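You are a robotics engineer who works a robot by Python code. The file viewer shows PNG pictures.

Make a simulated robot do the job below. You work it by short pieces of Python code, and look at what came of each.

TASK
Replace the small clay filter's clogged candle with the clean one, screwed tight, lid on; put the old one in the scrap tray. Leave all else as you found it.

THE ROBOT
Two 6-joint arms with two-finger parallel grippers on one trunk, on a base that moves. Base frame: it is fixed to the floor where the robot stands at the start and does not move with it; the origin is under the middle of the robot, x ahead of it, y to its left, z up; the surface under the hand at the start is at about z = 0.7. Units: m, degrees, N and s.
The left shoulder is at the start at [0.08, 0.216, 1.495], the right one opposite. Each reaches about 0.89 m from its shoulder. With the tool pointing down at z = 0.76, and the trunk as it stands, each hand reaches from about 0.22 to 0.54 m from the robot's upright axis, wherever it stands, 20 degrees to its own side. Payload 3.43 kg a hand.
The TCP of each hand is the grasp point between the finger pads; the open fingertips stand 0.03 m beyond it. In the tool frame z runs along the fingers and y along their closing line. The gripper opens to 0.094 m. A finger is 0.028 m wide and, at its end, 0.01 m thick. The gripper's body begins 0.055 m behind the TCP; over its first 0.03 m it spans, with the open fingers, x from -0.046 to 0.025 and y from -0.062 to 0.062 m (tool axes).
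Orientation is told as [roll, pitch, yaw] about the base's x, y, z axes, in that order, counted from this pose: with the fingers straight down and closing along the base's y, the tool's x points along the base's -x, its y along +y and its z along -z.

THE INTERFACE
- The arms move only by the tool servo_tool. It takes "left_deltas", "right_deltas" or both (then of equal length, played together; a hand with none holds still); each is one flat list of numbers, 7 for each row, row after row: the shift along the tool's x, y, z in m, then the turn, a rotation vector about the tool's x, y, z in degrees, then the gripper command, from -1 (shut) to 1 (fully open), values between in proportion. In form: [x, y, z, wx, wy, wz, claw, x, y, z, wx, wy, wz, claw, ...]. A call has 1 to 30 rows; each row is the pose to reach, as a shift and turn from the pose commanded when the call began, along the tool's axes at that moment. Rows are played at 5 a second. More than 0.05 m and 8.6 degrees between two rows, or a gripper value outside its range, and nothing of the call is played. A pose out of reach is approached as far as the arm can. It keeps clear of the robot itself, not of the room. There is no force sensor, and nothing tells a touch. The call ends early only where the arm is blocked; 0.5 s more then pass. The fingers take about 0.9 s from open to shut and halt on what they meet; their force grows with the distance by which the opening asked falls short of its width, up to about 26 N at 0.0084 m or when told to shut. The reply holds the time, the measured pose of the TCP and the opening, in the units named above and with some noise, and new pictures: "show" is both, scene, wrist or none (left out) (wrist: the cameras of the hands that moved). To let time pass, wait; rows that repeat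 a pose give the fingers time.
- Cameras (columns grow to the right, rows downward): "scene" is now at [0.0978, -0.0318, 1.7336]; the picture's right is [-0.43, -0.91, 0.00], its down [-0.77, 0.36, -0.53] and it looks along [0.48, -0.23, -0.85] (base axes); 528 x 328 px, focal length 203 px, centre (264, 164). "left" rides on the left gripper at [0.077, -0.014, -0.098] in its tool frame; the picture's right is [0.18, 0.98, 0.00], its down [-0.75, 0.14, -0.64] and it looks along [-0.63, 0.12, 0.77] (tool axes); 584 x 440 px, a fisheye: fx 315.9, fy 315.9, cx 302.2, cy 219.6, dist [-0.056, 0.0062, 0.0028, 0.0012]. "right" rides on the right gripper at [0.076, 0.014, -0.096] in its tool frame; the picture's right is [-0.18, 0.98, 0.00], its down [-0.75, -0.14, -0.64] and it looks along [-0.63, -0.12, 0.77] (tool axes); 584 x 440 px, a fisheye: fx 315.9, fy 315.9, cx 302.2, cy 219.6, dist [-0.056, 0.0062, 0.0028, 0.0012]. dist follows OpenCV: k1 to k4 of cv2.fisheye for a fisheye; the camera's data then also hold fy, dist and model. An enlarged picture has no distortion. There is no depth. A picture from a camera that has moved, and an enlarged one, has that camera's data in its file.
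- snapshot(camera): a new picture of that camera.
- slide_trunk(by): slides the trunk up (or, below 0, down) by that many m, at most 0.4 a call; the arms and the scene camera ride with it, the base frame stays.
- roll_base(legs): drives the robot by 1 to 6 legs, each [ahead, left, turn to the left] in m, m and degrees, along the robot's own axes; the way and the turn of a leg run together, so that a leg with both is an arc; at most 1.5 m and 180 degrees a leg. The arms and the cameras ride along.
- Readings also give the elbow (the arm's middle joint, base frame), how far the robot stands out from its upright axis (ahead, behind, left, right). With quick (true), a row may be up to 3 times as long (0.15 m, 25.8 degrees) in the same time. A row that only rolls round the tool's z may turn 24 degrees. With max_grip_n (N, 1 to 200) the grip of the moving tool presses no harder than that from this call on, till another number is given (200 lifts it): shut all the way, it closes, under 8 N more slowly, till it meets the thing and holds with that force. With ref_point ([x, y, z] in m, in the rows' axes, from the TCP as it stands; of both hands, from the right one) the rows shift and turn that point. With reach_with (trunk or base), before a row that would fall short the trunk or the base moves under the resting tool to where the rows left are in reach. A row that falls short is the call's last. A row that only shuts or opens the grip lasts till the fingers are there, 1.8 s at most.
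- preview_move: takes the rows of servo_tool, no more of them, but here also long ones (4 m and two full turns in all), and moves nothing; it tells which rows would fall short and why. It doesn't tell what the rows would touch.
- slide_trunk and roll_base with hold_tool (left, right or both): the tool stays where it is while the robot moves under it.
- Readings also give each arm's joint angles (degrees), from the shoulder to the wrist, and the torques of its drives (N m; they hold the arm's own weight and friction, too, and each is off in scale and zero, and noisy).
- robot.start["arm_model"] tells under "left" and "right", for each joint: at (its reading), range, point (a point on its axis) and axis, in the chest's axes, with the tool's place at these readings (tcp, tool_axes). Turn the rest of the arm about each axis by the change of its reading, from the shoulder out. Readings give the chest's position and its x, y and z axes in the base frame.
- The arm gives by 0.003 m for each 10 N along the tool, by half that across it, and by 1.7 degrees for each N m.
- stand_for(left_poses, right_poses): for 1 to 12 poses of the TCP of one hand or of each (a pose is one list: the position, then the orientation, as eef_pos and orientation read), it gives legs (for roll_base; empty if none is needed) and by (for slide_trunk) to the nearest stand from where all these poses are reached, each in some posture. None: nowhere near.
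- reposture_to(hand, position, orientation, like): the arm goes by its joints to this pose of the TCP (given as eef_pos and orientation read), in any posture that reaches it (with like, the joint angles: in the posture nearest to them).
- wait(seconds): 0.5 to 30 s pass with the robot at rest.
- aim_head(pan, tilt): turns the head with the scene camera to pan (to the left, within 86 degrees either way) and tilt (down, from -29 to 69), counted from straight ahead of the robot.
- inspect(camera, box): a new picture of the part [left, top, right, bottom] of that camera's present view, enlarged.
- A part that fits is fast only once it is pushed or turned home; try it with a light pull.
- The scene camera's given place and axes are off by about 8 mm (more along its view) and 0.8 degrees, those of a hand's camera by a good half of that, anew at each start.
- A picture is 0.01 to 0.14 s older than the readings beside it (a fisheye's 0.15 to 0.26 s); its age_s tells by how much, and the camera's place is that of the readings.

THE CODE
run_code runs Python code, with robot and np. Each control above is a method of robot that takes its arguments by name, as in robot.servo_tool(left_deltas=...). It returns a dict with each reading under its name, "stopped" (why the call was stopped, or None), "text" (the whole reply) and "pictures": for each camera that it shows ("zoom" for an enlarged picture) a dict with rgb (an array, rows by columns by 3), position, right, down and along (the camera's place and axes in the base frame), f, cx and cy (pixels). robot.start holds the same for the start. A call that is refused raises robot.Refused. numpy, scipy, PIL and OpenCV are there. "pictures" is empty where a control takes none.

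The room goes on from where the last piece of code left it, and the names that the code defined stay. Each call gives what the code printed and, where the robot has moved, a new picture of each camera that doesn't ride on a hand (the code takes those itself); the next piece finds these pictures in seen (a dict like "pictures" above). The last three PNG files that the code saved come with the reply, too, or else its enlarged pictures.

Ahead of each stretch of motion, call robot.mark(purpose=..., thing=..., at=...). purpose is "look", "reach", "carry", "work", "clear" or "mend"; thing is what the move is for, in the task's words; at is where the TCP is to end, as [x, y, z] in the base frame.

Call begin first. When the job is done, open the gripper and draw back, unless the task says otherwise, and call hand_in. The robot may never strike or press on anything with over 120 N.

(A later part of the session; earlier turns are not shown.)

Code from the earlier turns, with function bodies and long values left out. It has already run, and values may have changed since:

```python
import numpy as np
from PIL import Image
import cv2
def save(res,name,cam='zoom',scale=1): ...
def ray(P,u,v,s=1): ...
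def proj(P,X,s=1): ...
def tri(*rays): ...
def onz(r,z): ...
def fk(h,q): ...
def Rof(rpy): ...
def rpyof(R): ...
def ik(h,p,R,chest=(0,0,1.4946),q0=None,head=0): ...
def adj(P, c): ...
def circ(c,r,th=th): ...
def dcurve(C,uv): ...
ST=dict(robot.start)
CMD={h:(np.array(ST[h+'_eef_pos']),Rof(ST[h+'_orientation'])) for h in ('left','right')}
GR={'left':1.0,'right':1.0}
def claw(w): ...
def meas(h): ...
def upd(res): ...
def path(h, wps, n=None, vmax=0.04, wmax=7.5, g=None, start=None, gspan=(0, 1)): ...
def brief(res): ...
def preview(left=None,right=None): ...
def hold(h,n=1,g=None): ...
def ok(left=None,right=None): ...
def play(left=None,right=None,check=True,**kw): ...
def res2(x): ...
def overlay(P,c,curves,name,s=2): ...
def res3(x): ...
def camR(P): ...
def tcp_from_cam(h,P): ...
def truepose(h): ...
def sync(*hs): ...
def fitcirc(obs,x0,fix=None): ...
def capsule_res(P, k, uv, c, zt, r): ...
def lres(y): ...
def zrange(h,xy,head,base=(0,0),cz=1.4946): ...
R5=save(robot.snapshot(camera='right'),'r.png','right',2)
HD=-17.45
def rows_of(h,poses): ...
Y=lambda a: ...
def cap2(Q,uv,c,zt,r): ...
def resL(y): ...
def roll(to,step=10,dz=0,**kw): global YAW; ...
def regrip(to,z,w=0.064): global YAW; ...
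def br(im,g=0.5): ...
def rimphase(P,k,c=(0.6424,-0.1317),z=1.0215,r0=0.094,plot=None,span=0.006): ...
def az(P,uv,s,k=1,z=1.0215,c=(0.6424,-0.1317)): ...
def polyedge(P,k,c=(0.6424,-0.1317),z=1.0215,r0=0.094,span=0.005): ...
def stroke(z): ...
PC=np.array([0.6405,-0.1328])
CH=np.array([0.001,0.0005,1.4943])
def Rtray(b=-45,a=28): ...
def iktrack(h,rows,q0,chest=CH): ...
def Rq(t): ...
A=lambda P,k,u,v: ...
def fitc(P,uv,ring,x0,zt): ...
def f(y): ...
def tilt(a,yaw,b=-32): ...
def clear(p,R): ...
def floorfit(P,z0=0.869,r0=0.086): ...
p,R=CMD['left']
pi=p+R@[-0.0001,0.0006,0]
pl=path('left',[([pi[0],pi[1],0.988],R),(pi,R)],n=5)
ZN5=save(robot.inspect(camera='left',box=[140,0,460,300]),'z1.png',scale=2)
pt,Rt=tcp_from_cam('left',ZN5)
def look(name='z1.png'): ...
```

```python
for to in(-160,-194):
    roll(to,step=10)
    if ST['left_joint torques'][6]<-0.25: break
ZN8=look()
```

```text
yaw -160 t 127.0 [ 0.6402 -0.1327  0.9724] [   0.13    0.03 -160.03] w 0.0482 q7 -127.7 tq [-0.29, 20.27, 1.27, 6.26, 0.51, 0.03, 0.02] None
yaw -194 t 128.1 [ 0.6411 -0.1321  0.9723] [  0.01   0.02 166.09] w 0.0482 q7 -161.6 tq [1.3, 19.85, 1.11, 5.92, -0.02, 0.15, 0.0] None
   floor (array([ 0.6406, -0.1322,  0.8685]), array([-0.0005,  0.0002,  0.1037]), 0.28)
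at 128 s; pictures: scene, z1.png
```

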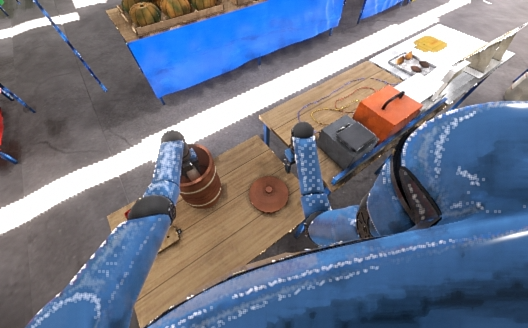

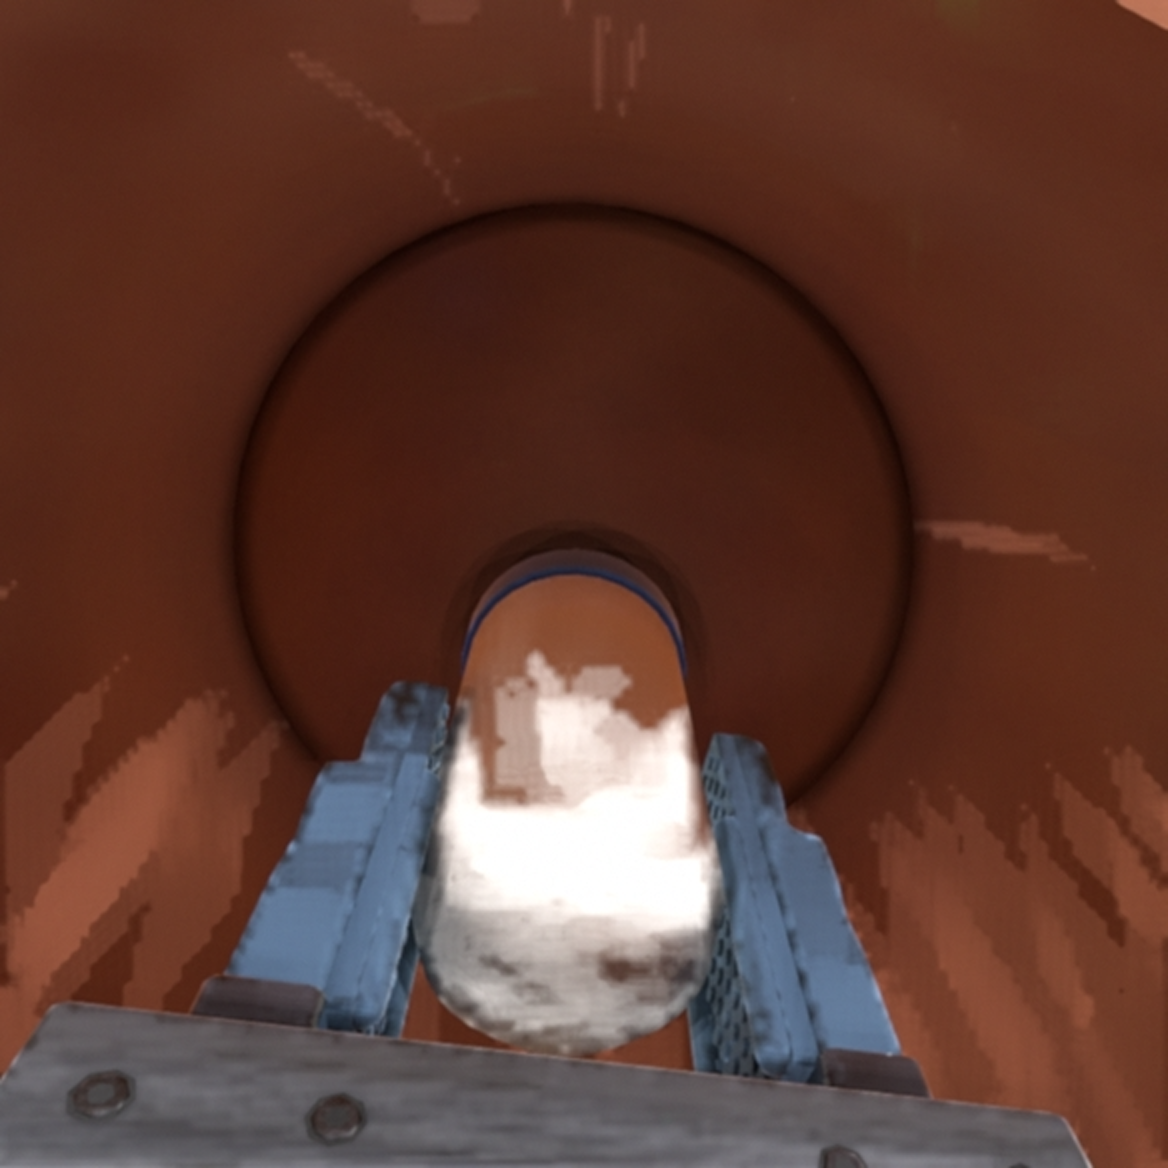

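```python
def bandpic(): return robot.inspect(camera='right',box=[545,225,584,290])['pictures']['zoom']
B0=bandpic();Image.fromarray(cv2.resize(B0['rgb'],None,fx=2,fy=2,interpolation=cv2.INTER_CUBIC)).save('z1.png');print(B0['f'])
B1=robot.inspect(camera='right',box=[555,270,584,330])['pictures']['zoom'];Image.fromarray(cv2.resize(B1['rgb'],None,fx=2,fy=2,interpolation=cv2.INTER_CUBIC)).save('z2.png')
```

```text
1571.1
at 128 s; pictures: z1.png, z2.png
```

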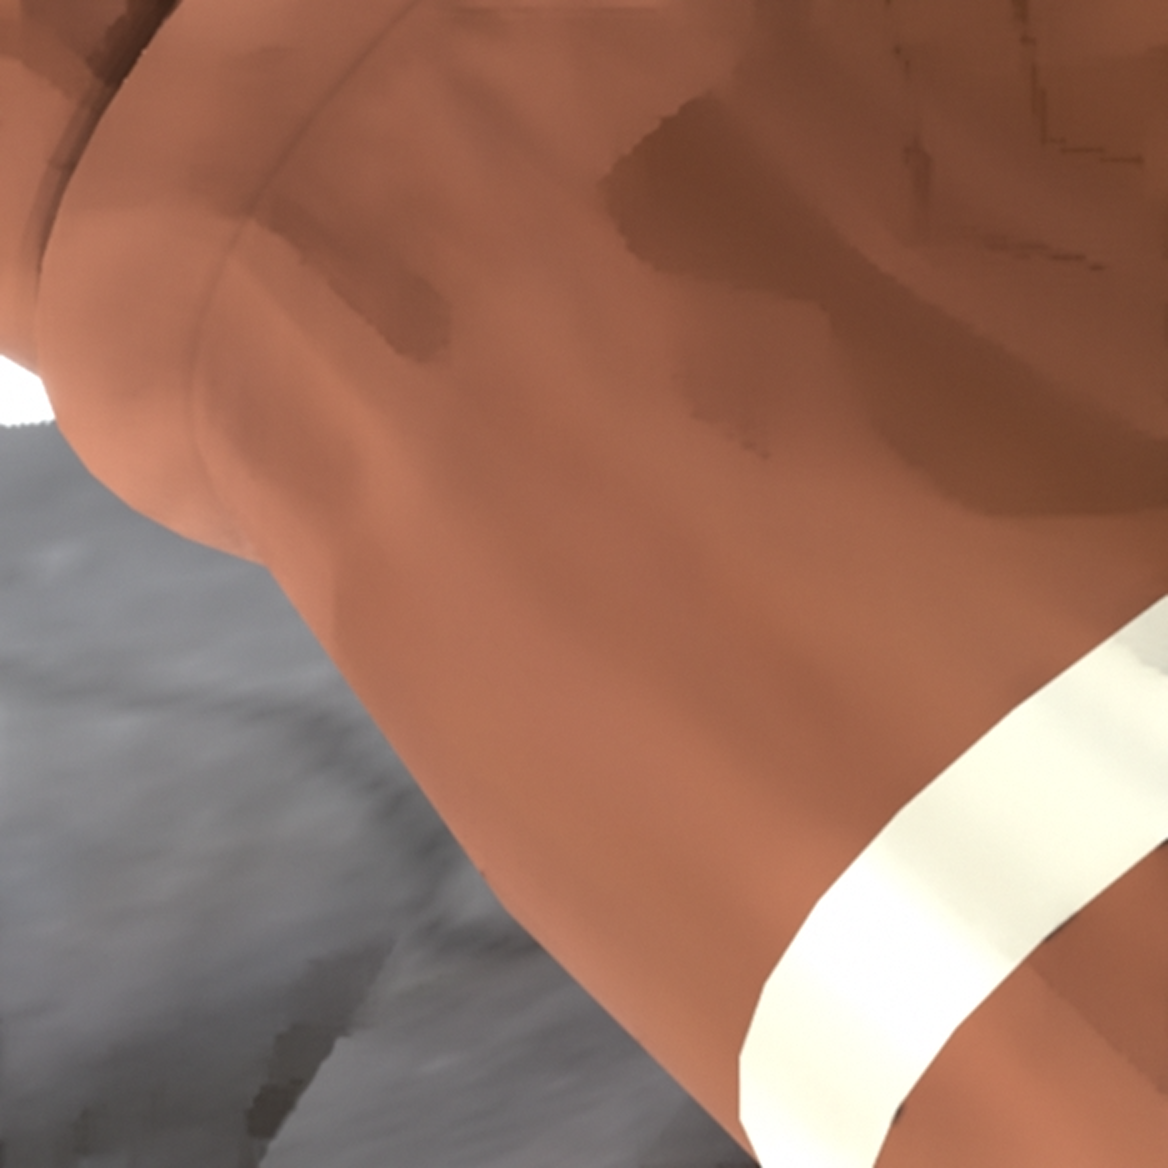

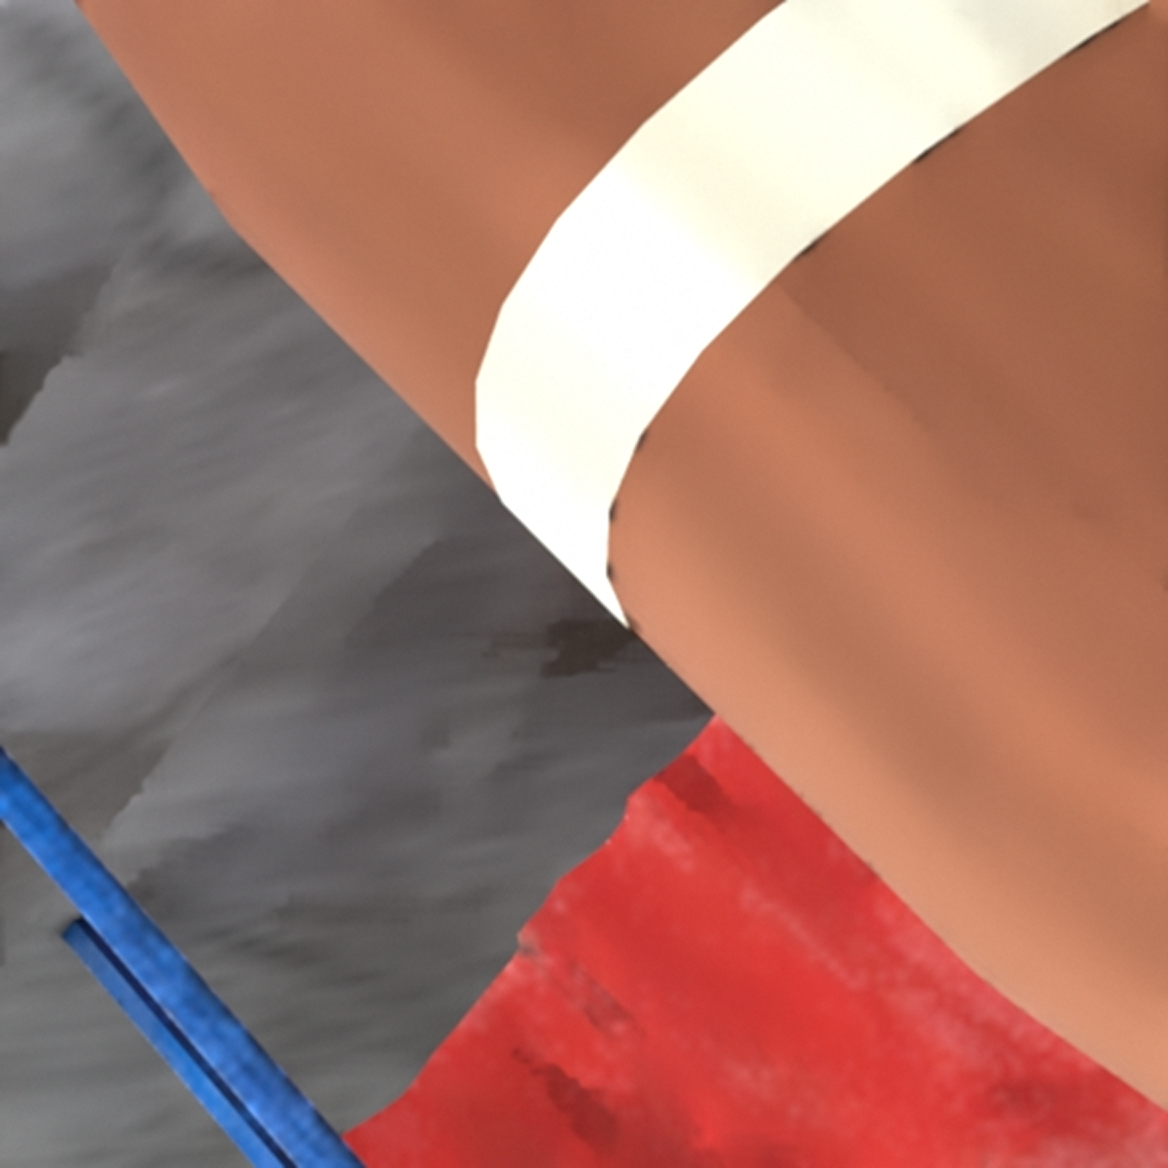

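```python
def band(): return robot.inspect(camera='right',box=[555,270,584,330])['pictures']['zoom']['rgb']
def edge(im):
    g=im[...,2].astype(np.float32);xs=[]
    for yy in range(4,228):
        row=g[yy,200:430];i=np.argmax(row>190);lo=row[max(i-8,0):i-4].mean();hi=row[i+4:i+8].mean()
        xs.append(200+i+4-np.clip((row[i-4:i+4]-lo)/(hi-lo),0,1).sum())
    return np.array(xs)
def corners(im):
    e=cv2.GaussianBlur(edge(im)[None].astype(np.float32),(0,0),2.5)[0];d=np.gradient(np.gradient(e))
    from scipy.signal import find_peaks
    return (find_peaks(d,height=0.012,distance=15)[0]+4).tolist()
print(corners(B1['rgb']))
regrip(-10,0.9715)
BS=[]
for to in (-34,-46,-58,-70,-82,-94,-106,-118,-130):
    roll(to,step=6);BS.append(band());print('   corners',corners(BS[-1]),'total',978-10-to)
    if ST['left_joint torques'][6]<-0.22 or abs(ST['left_orientation'][2]-to)>0.9: break
ZN9=look()
```

```text
[61, 110, 152, 190, 221]
regrip -10 t 132.9 [ 0.6409 -0.1324  0.9704] [ 0.17  0.13 -9.81] w 0.0483 tq [1.59, 22.59, 0.92, 6.54, -0.25, -0.04, -0.01] None
yaw -34 t 134.0 [ 0.6407 -0.1324  0.9706] [  0.09   0.15 -33.87] w 0.0483 q7 -1.5 tq [0.25, 21.4, 1.2, 7.16, 0.21, -0.53, -0.04] None
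   corners [11, 61, 110, 153, 191, 222] total 1002
yaw -46 t 135.1 [ 0.6416 -0.1335  0.9707] [  0.12   0.18 -45.81] w 0.0483 q7 -13.4 tq [1.42, 22.76, 0.95, 7.65, -0.22, 0.04, 0.08] None
   corners [62, 110, 153, 191, 222] total 1014
yaw -58 t 135.9 [ 0.6404 -0.134   0.9708] [  0.14   0.16 -58.05] w 0.0483 q7 -25.6 tq [1.81, 24.93, 0.83, 9.02, -0.34, 0.13, 0.03] None
   corners [61, 109, 152, 190, 221] total 1026
yaw -70 t 136.6 [ 0.6403 -0.1336  0.9712] [  0.1    0.13 -69.88] w 0.0483 q7 -37.5 tq [1.29, 23.83, 1.06, 8.81, -0.27, -0.03, 0.02] None
   corners [62, 110, 153, 191, 222] total 1038
yaw -82 t 137.3 [ 0.6414 -0.1333  0.9707] [  0.12   0.06 -82.21] w 0.0483 q7 -49.7 tq [2.25, 23.68, 0.61, 7.68, -0.4, -0.36, 0.04] None
   corners [61, 109, 153, 191, 222] total 1050
yaw -94 t 138.0 [ 0.6408 -0.1337  0.9704] [  0.07   0.08 -93.44] w 0.0483 q7 -61.1 tq [1.5, 25.38, 0.55, 8.44, -0.3, 0.24, -0.13] None
   corners [12, 61, 110, 153, 191, 221] total 1062
yaw -106 t 138.7 [ 0.6406 -0.1324  0.9708] [   0.01    0.14 -105.63] w 0.0483 q7 -73.2 tq [1.11, 24.79, 1.03, 9.48, -0.39, 0.3, -0.33] None
   corners [12, 62, 110, 153, 191, 222] total 1074
   floor (array([ 0.6408, -0.1329,  0.8703]), array([-0.0007,  0.0003,  0.1006]), 0.52)
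at 139 s; pictures: scene, z1.png
```

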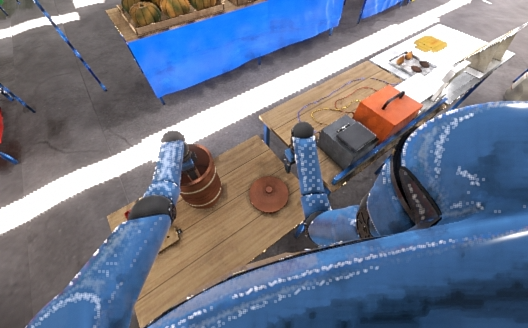

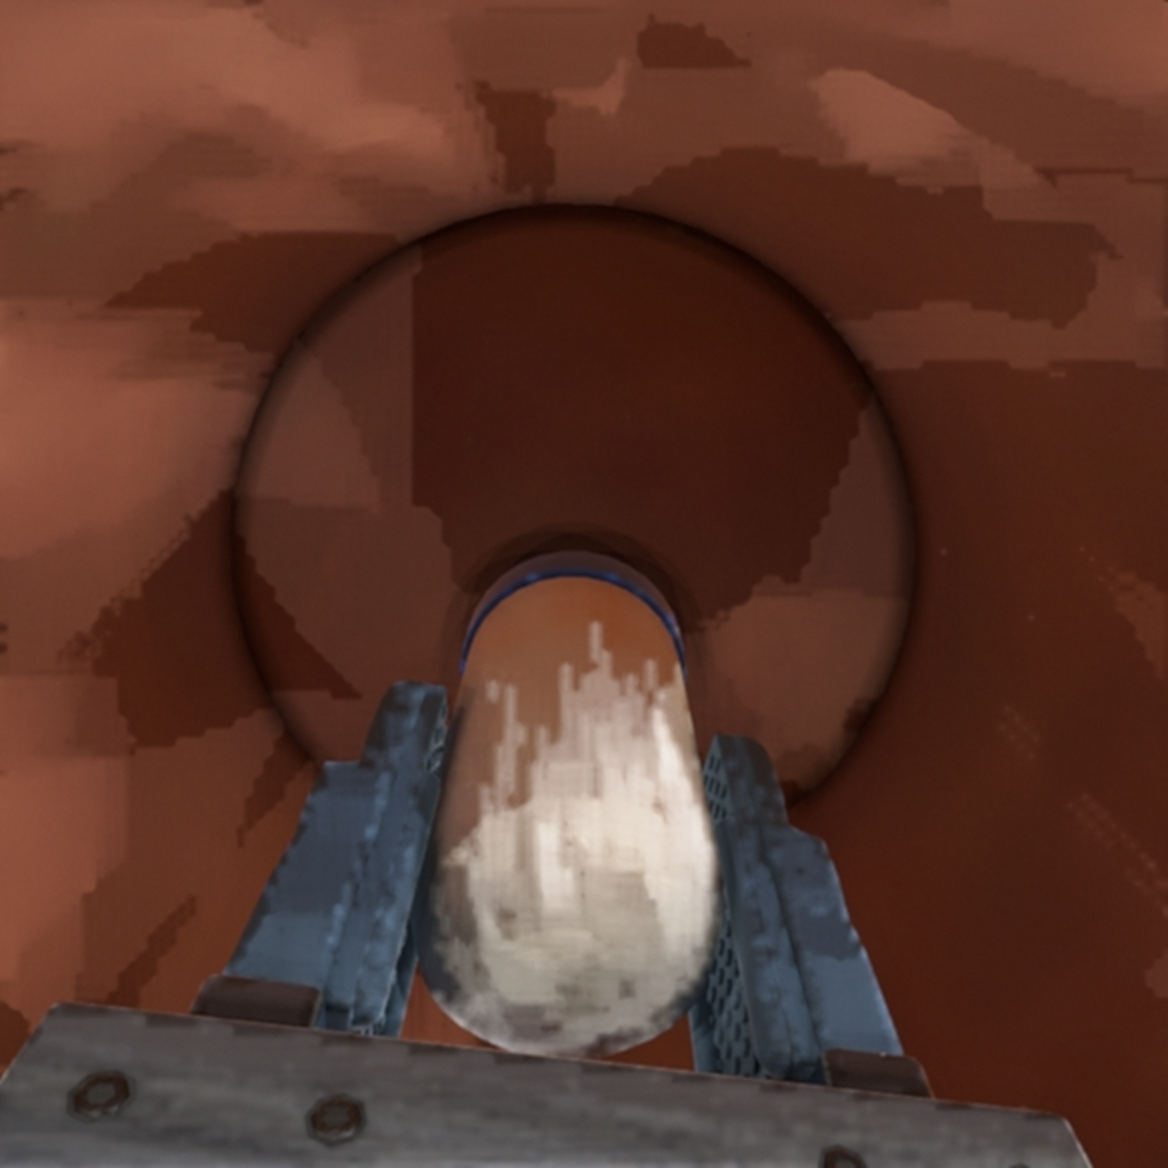

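```python
for i,to in enumerate((-111,-116,-120)):
    roll(to,step=5,dz=-0.002 if i==0 else 0);BS.append(band());c=corners(BS[-1]);print('   corners',c,'total',978-10-to)
    if ST['left_joint torques'][6]<-0.7 or min(abs(np.array(c)-153))>4: break
```

```text
yaw -111 t 139.1 [ 0.64   -0.1338  0.9704] [   0.1     0.08 -110.44] w 0.0483 q7 -78.0 tq [1.21, 21.74, 0.96, 6.76, -0.25, 0.49, -0.25] None
   corners [61, 109, 152, 191, 221] total 1079
yaw -116 t 139.7 [ 0.6401 -0.133   0.9715] [  -0.01   -0.05 -115.3 ] w 0.048 q7 -83.0 tq [1.57, 21.81, 1.04, 7.96, -0.3, 0.35, -0.34] None
   corners [12, 62, 111, 153, 192, 222] total 1084
yaw -120 t 140.4 [ 0.6405 -0.133   0.9718] [   0.06   -0.07 -119.13] w 0.0478 q7 -86.8 tq [1.39, 21.23, 1.31, 6.71, -0.38, 0.27, -0.47] None
   corners [61, 109, 152, 190, 221] total 1088
at 140 s; pictures: scene, 315_zoom.png, 319_zoom.png, 323_zoom.png
```

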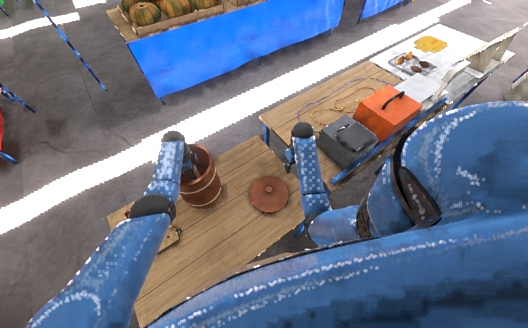

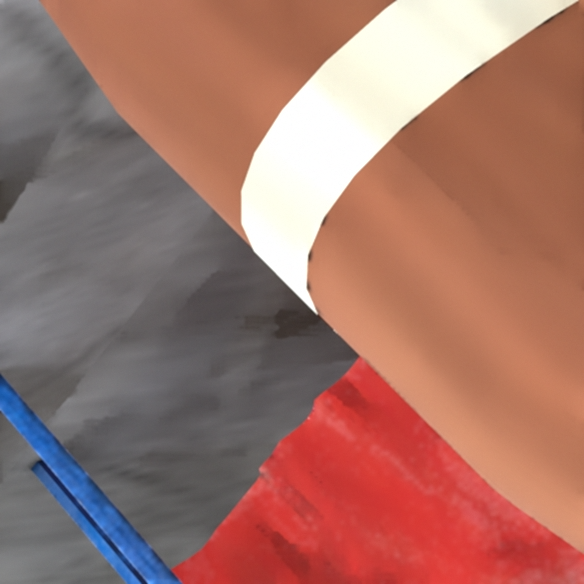

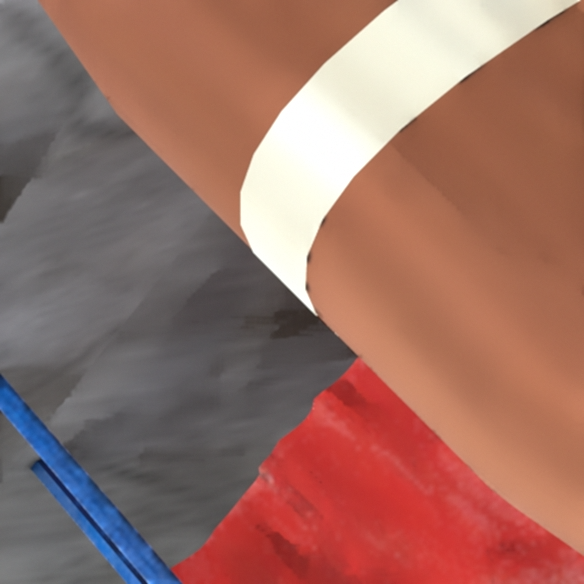

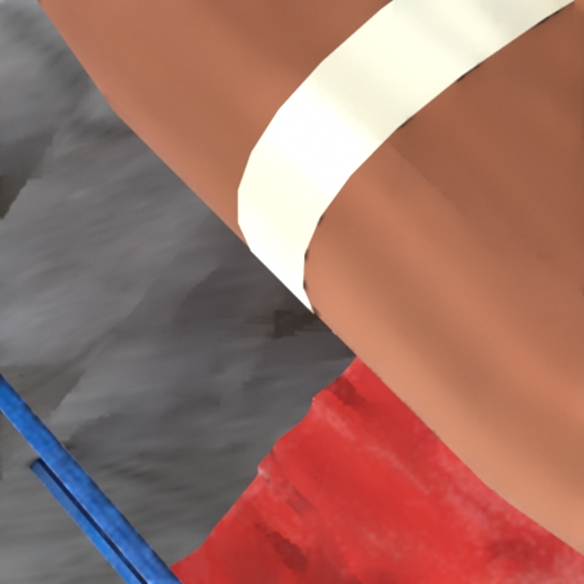

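```python
def cappic():
    im=robot.inspect(camera='left',box=[262,92,326,130])['pictures']['zoom']['rgb'][120:400].astype(np.float32)
    im=(im-im.min())/(np.percentile(im,99)-im.min());return (255*np.clip(im,0,1)**0.6).astype(np.uint8)
CP=[cappic()]
for to in(-125,-130):
    roll(to,step=2.5);CP.append(cappic());BS.append(band());c=corners(BS[-1]);print('   corners',c,'total',978-10-to)
    if ST['left_joint torques'][6]<-0.85 or min(abs(np.array(c)-153))>4: break
Image.fromarray(cv2.resize(np.vstack(CP),None,fx=1.5,fy=1.5,interpolation=cv2.INTER_CUBIC)).save('z1.png')
```

```text
yaw -125 t 141.1 [ 0.6404 -0.1337  0.9707] [   0.01   -0.09 -123.28] w 0.0477 q7 -91.0 tq [0.45, 20.29, 0.93, 6.56, -0.18, 0.19, -0.83] None
   corners [12, 61, 109, 153, 190, 221] total 1093
yaw -130 t 142.3 [ 0.6398 -0.1331  0.9706] [  -0.04   -0.02 -129.19] w 0.0483 q7 -97.0 tq [-0.76, 19.96, 1.19, 6.35, 0.26, 0.22, -0.38] None
   corners [61, 109, 152, 190, 221] total 1098
at 142 s; pictures: scene, z1.png
```

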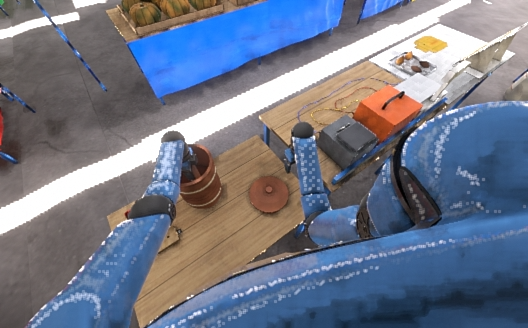

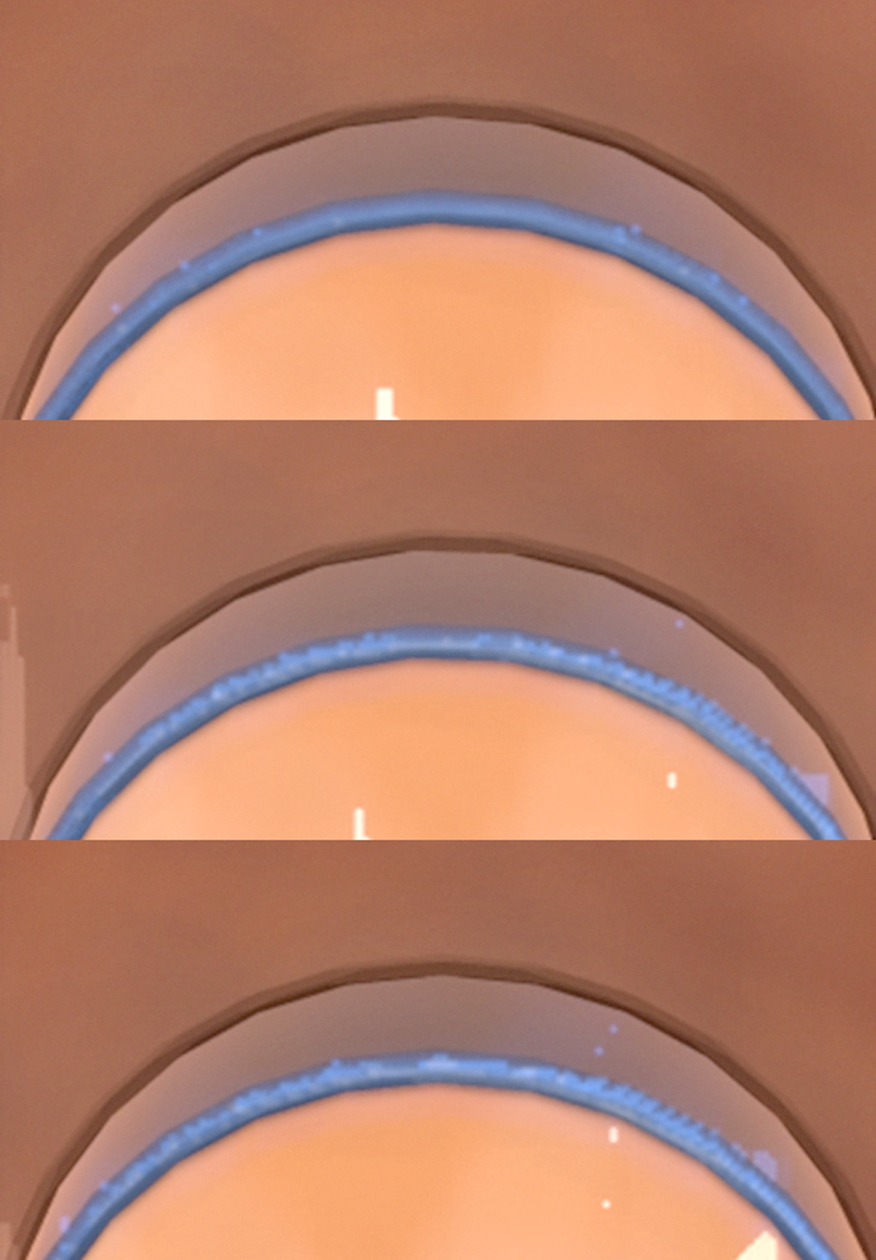

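```python
p,R=CMD['left'];p=np.array([p[0],p[1],0.971])
pl=[(p,R,claw(0.056)),(p,R,claw(0.068)),(p,R,claw(0.072))]
g0=GR['left'];GR['left']=claw(0.072)
pl+=path('left',[([p[0],p[1],1.03],Y(-126)),([0.645,-0.115,1.085],Y(-115)),([0.66,0.02,1.10],Y(-75)),([0.65,0.15,1.08],Y(-40))],start=(p,R),g=1.0,gspan=(0.4,1))
GR['left']=g0
sync('right');print(CMD['right'][0],rpyof(CMD['right'][1]))
KN=np.array([0.4085,-0.3885]);YR=Y(-17.4)
pr=path('right',[([0.39,-0.41,0.88],YR),([KN[0],KN[1],0.812],YR)],n=10)
pr=hold('right',len(pl)-len(pr))+pr
print(len(pl),ik('right',[KN[0],KN[1],0.769],YR,chest=CH,head=HD),ik('right',[0.641,-0.133,1.082],YR,chest=CH,head=HD))
robot.mark(purpose='clear',thing="the clean candle",at=[0.65,0.15,1.08])
res=play(left=pl,right=pr)
ZK1=save(robot.inspect(camera='right',box=[140,0,460,300]),'z1.png',scale=2)
Z16=save(robot.inspect(camera='scene',box=[150,135,235,215]),'z2.png',scale=2)
ZLq=save(robot.snapshot(camera='left'),'z3.png','left',2)
print(tcp_from_cam('right',ZK1)[0])
```

```text
[ 0.3353 -0.4728  1.0011] [  0.171   -0.0744 -17.2874]
20 (array([  4.5,  24. ,   0. ,  32.8,   0. , -56.8,  -4.5]), 0.0) (array([-26.1,  54.8,   0. ,  36.5,   0. , -91.4,  26.1]), 0.0)
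t 147.8 stopped None
  left [0.6496, 0.1491, 1.0797] [-0.3, 0.2, -39.9] w 0.0941 q [13.8, 28.4, 0.0, 85.1, 0.1, -113.8, -36.3] tq [1.42, 17.06, 1.09, 5.82, -0.15, 0.02, 0.02]
  right [0.4074, -0.389, 0.8105] [0.2, -0.2, -17.2] w 0.0625 q [4.6, 16.4, 0.0, 54.3, 0.2, -70.6, -4.8] tq [-0.02, 12.67, 0.49, 5.86, 0.01, -0.1, 0.06]
  chest [0.0001, -0.0008, 1.4941] base [0.0003, 0.0022, -17.6]
[ 0.4068 -0.3885  0.8111]
at 148 s; pictures: scene, z1.png, z2.png, z3.png
```

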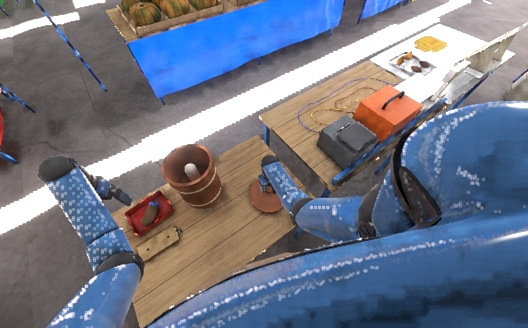

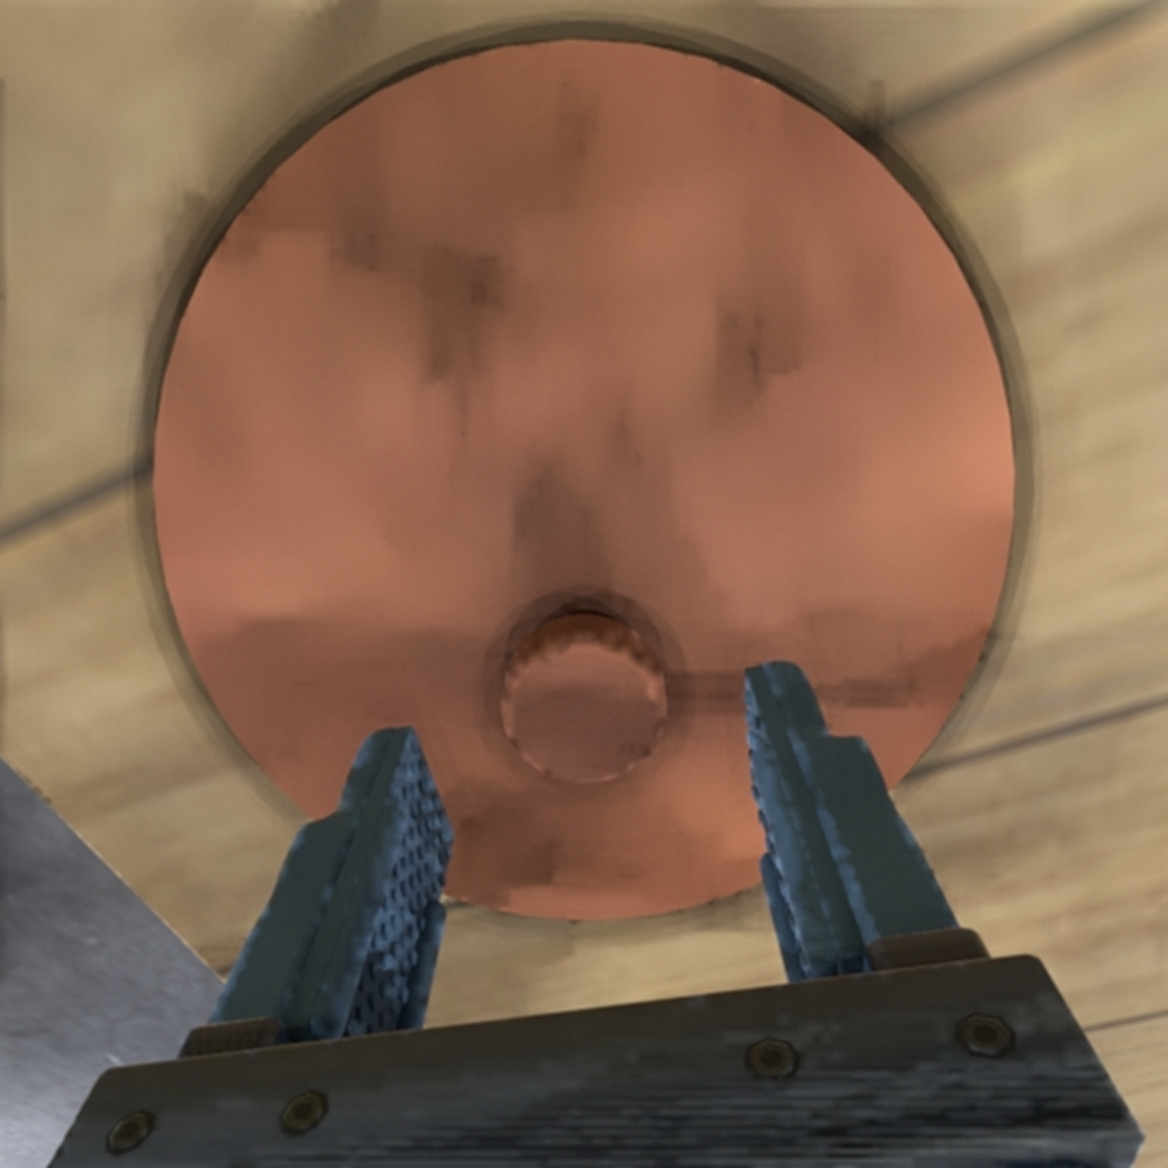

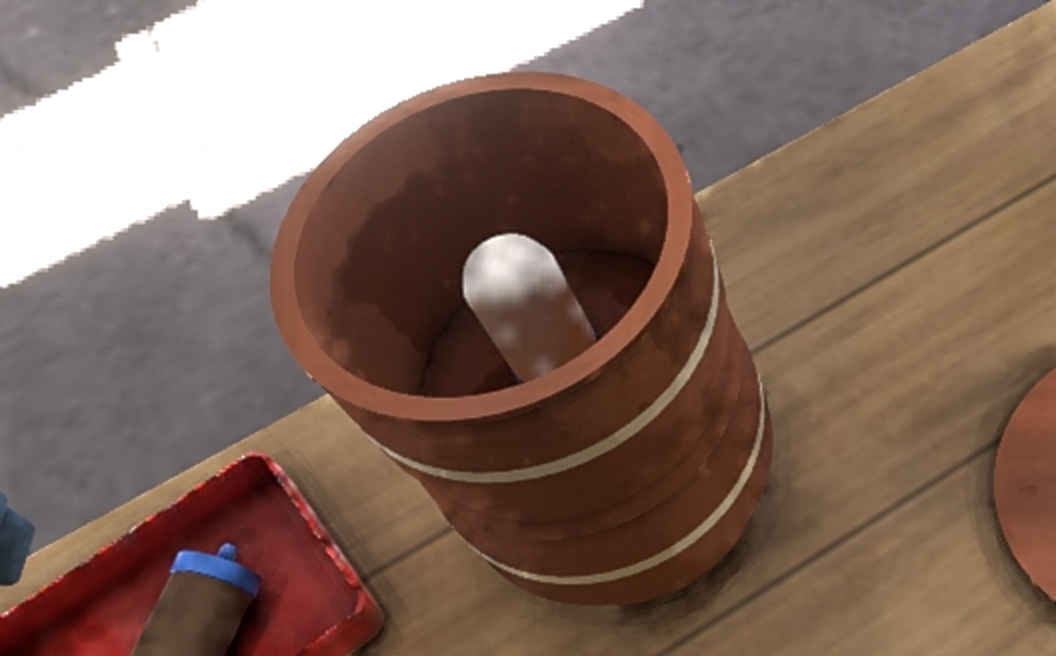

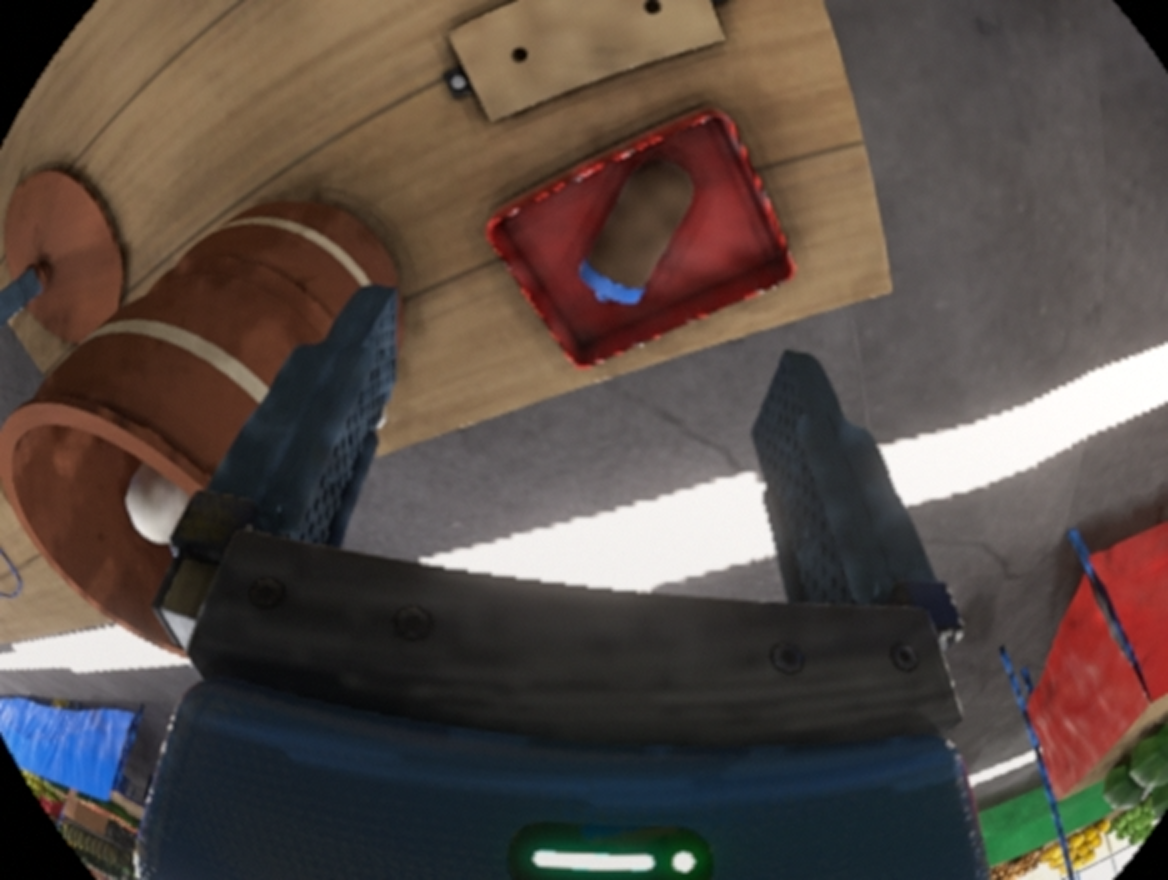

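```python
def lidfit(P,uv):
    p,R=tcp_from_cam('right',P);X,e=fitcirc([(P,2,uv)],[p[0],p[1],p[2]-0.08,0.1074],fix={3:0.1074});return X[:3],R.T@(X[:3]-p),e
ref=lidfit(R5,[(256,240),(275,130),(330,40),(275,350),(330,440),(395,495),(850,460),(915,370),(946,245),(925,125),(870,40)]);print('in hand',ref)
now=lidfit(ZK1,[(153,470),(180,320),(260,185),(400,78),(580,39),(750,75),(880,160),(980,305),(1015,480),(985,650),(915,765),(720,897),(580,919),(460,903),(300,815),(195,670)]);print('now',now)
p,R=CMD['right'];d=now[1]-np.array([0,0,ref[1][2]]);d[:2]-=ref[1][:2]*[0.5,1];print(d)
pg=p+R@d;print(pg)
assert abs(pg[2]-0.77)<0.004 and np.linalg.norm(d[:2])<0.006
robot.mark(purpose='reach',thing="the filter's lid",at=[float(v) for v in pg])
pr=path('right',[(pg,R)],n=4,g=claw(0.05));pr+=[(pg,R,-1.0)]*2
res=play(right=pr)
R6=save(robot.snapshot(camera='right'),'z1.png','right',2);print(tcp_from_cam('right',R6)[0])
```

```text
in hand (array([ 0.4098, -0.39  ,  0.7106]), array([-0.0008, -0.001 ,  0.0584]), 1.48)
now (array([ 0.4091, -0.3906,  0.7102]), array([-0.0026, -0.0019,  0.1009]), 0.9)
[-0.0022 -0.0009  0.0426]
[ 0.4104 -0.39    0.7694]
t 149.8 stopped None
  left [0.6498, 0.1489, 1.0799] [-0.3, 0.2, -39.9] w 0.0941 q [13.8, 28.4, 0.0, 85.1, 0.1, -113.8, -36.3] tq [0.87, 16.54, 0.97, 6.25, -0.07, -0.07, 0.02]
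  right [0.4106, -0.39, 0.7688] [0.2, -0.1, -17.2] w 0.0366 q [4.6, 24.7, 0.0, 31.8, 0.2, -56.5, -4.9] tq [-0.36, 12.6, 0.12, 4.37, 0.25, -0.4, 0.07]
  chest [0.0001, -0.0011, 1.4941] base [0.0003, 0.0022, -17.6]
[ 0.4112 -0.3901  0.7683]
at 150 s; pictures: scene, z1.png
```

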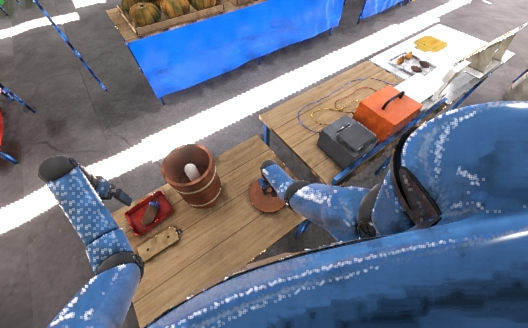

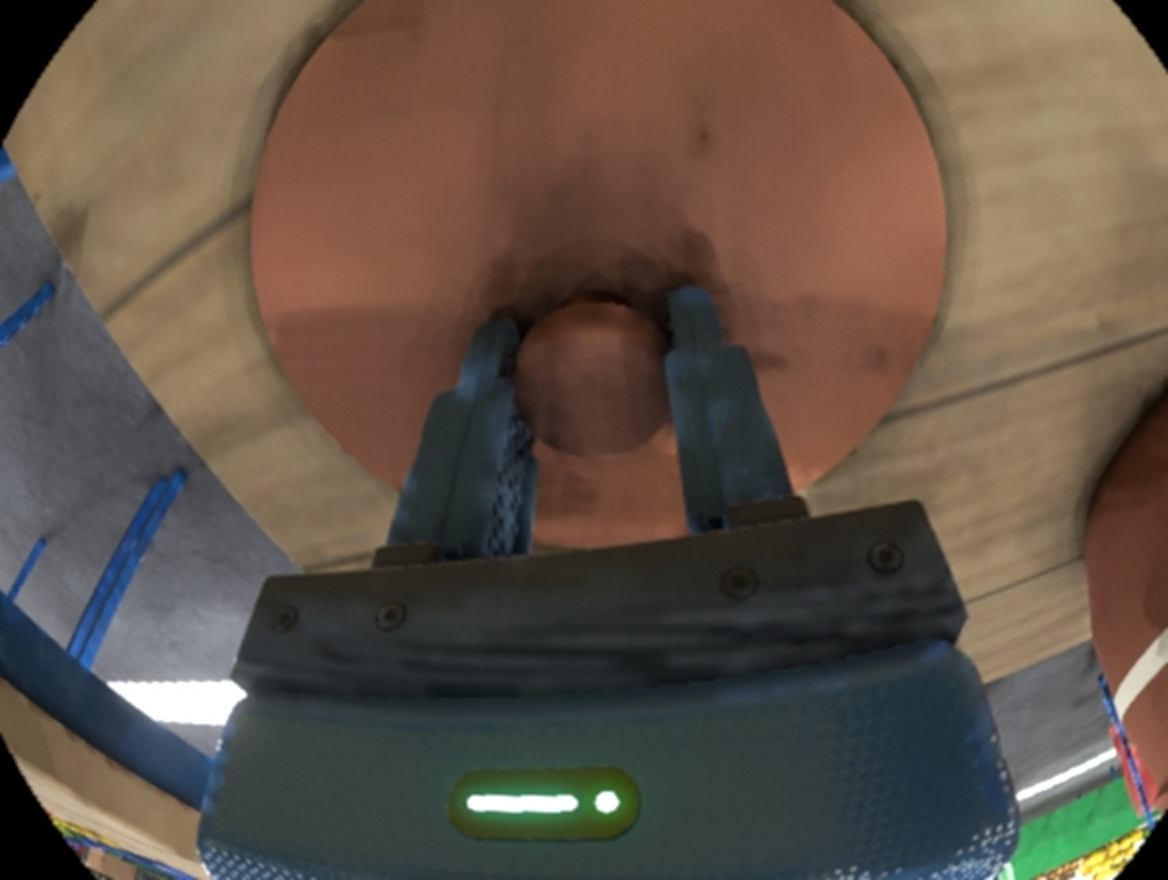

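```python
p,R=CMD['right']
wp=[([p[0]+0.003,p[1],0.82],R),([0.50,-0.40,0.99],R),([0.585,-0.362,1.112],R),([0.625,-0.24,1.125],R),([0.6425,-0.1325,1.109],R)]
pr=path('right',wp,vmax=0.036)
dense=path('right',wp,n=200)
def clid(p):
    d=np.hypot(*(p[:2]-PC));return np.hypot(max(d-0.215,0),max(p[2]-0.076-1.022,0))
print(len(pr),min(clid(q[0]) for q in dense[:170]))
robot.mark(purpose='carry',thing="the filter's lid",at=[0.6425,-0.1325,1.082])
res=play(right=pr)
R7=save(robot.snapshot(camera='right'),'z1.png','right',2);print(tcp_from_cam('right',R7)[0],rpyof(tcp_from_cam('right',R7)[1]))
Z17=save(robot.inspect(camera='scene',box=[155,135,225,195]),'z2.png',scale=2)
ZLr=save(robot.inspect(camera='left',box=[0,180,120,340]),'z3.png',scale=2)
```

```text
23 0.018636842350389194
t 155.6 stopped None
  left [0.6508, 0.1499, 1.0786] [-0.3, 0.2, -39.9] w 0.0941 q [13.8, 28.4, 0.0, 85.1, 0.1, -113.8, -36.3] tq [1.51, 16.27, 0.88, 6.26, -0.11, -0.08, 0.05]
  right [0.6404, -0.1318, 1.1076] [0.3, 0.1, -17.2] w 0.0354 q [-26.2, 54.2, 0.0, 42.7, 0.2, -96.9, 26.0] tq [0.1, 26.16, 0.56, 8.45, 0.03, -0.26, 0.08]
  chest [0.0015, -0.0006, 1.4929] base [0.0003, 0.0022, -17.6]
[ 0.6425 -0.1322  1.1076] [  0.2159   0.1018 -17.1736]
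at 156 s; pictures: scene, z1.png, z2.png, z3.png
```

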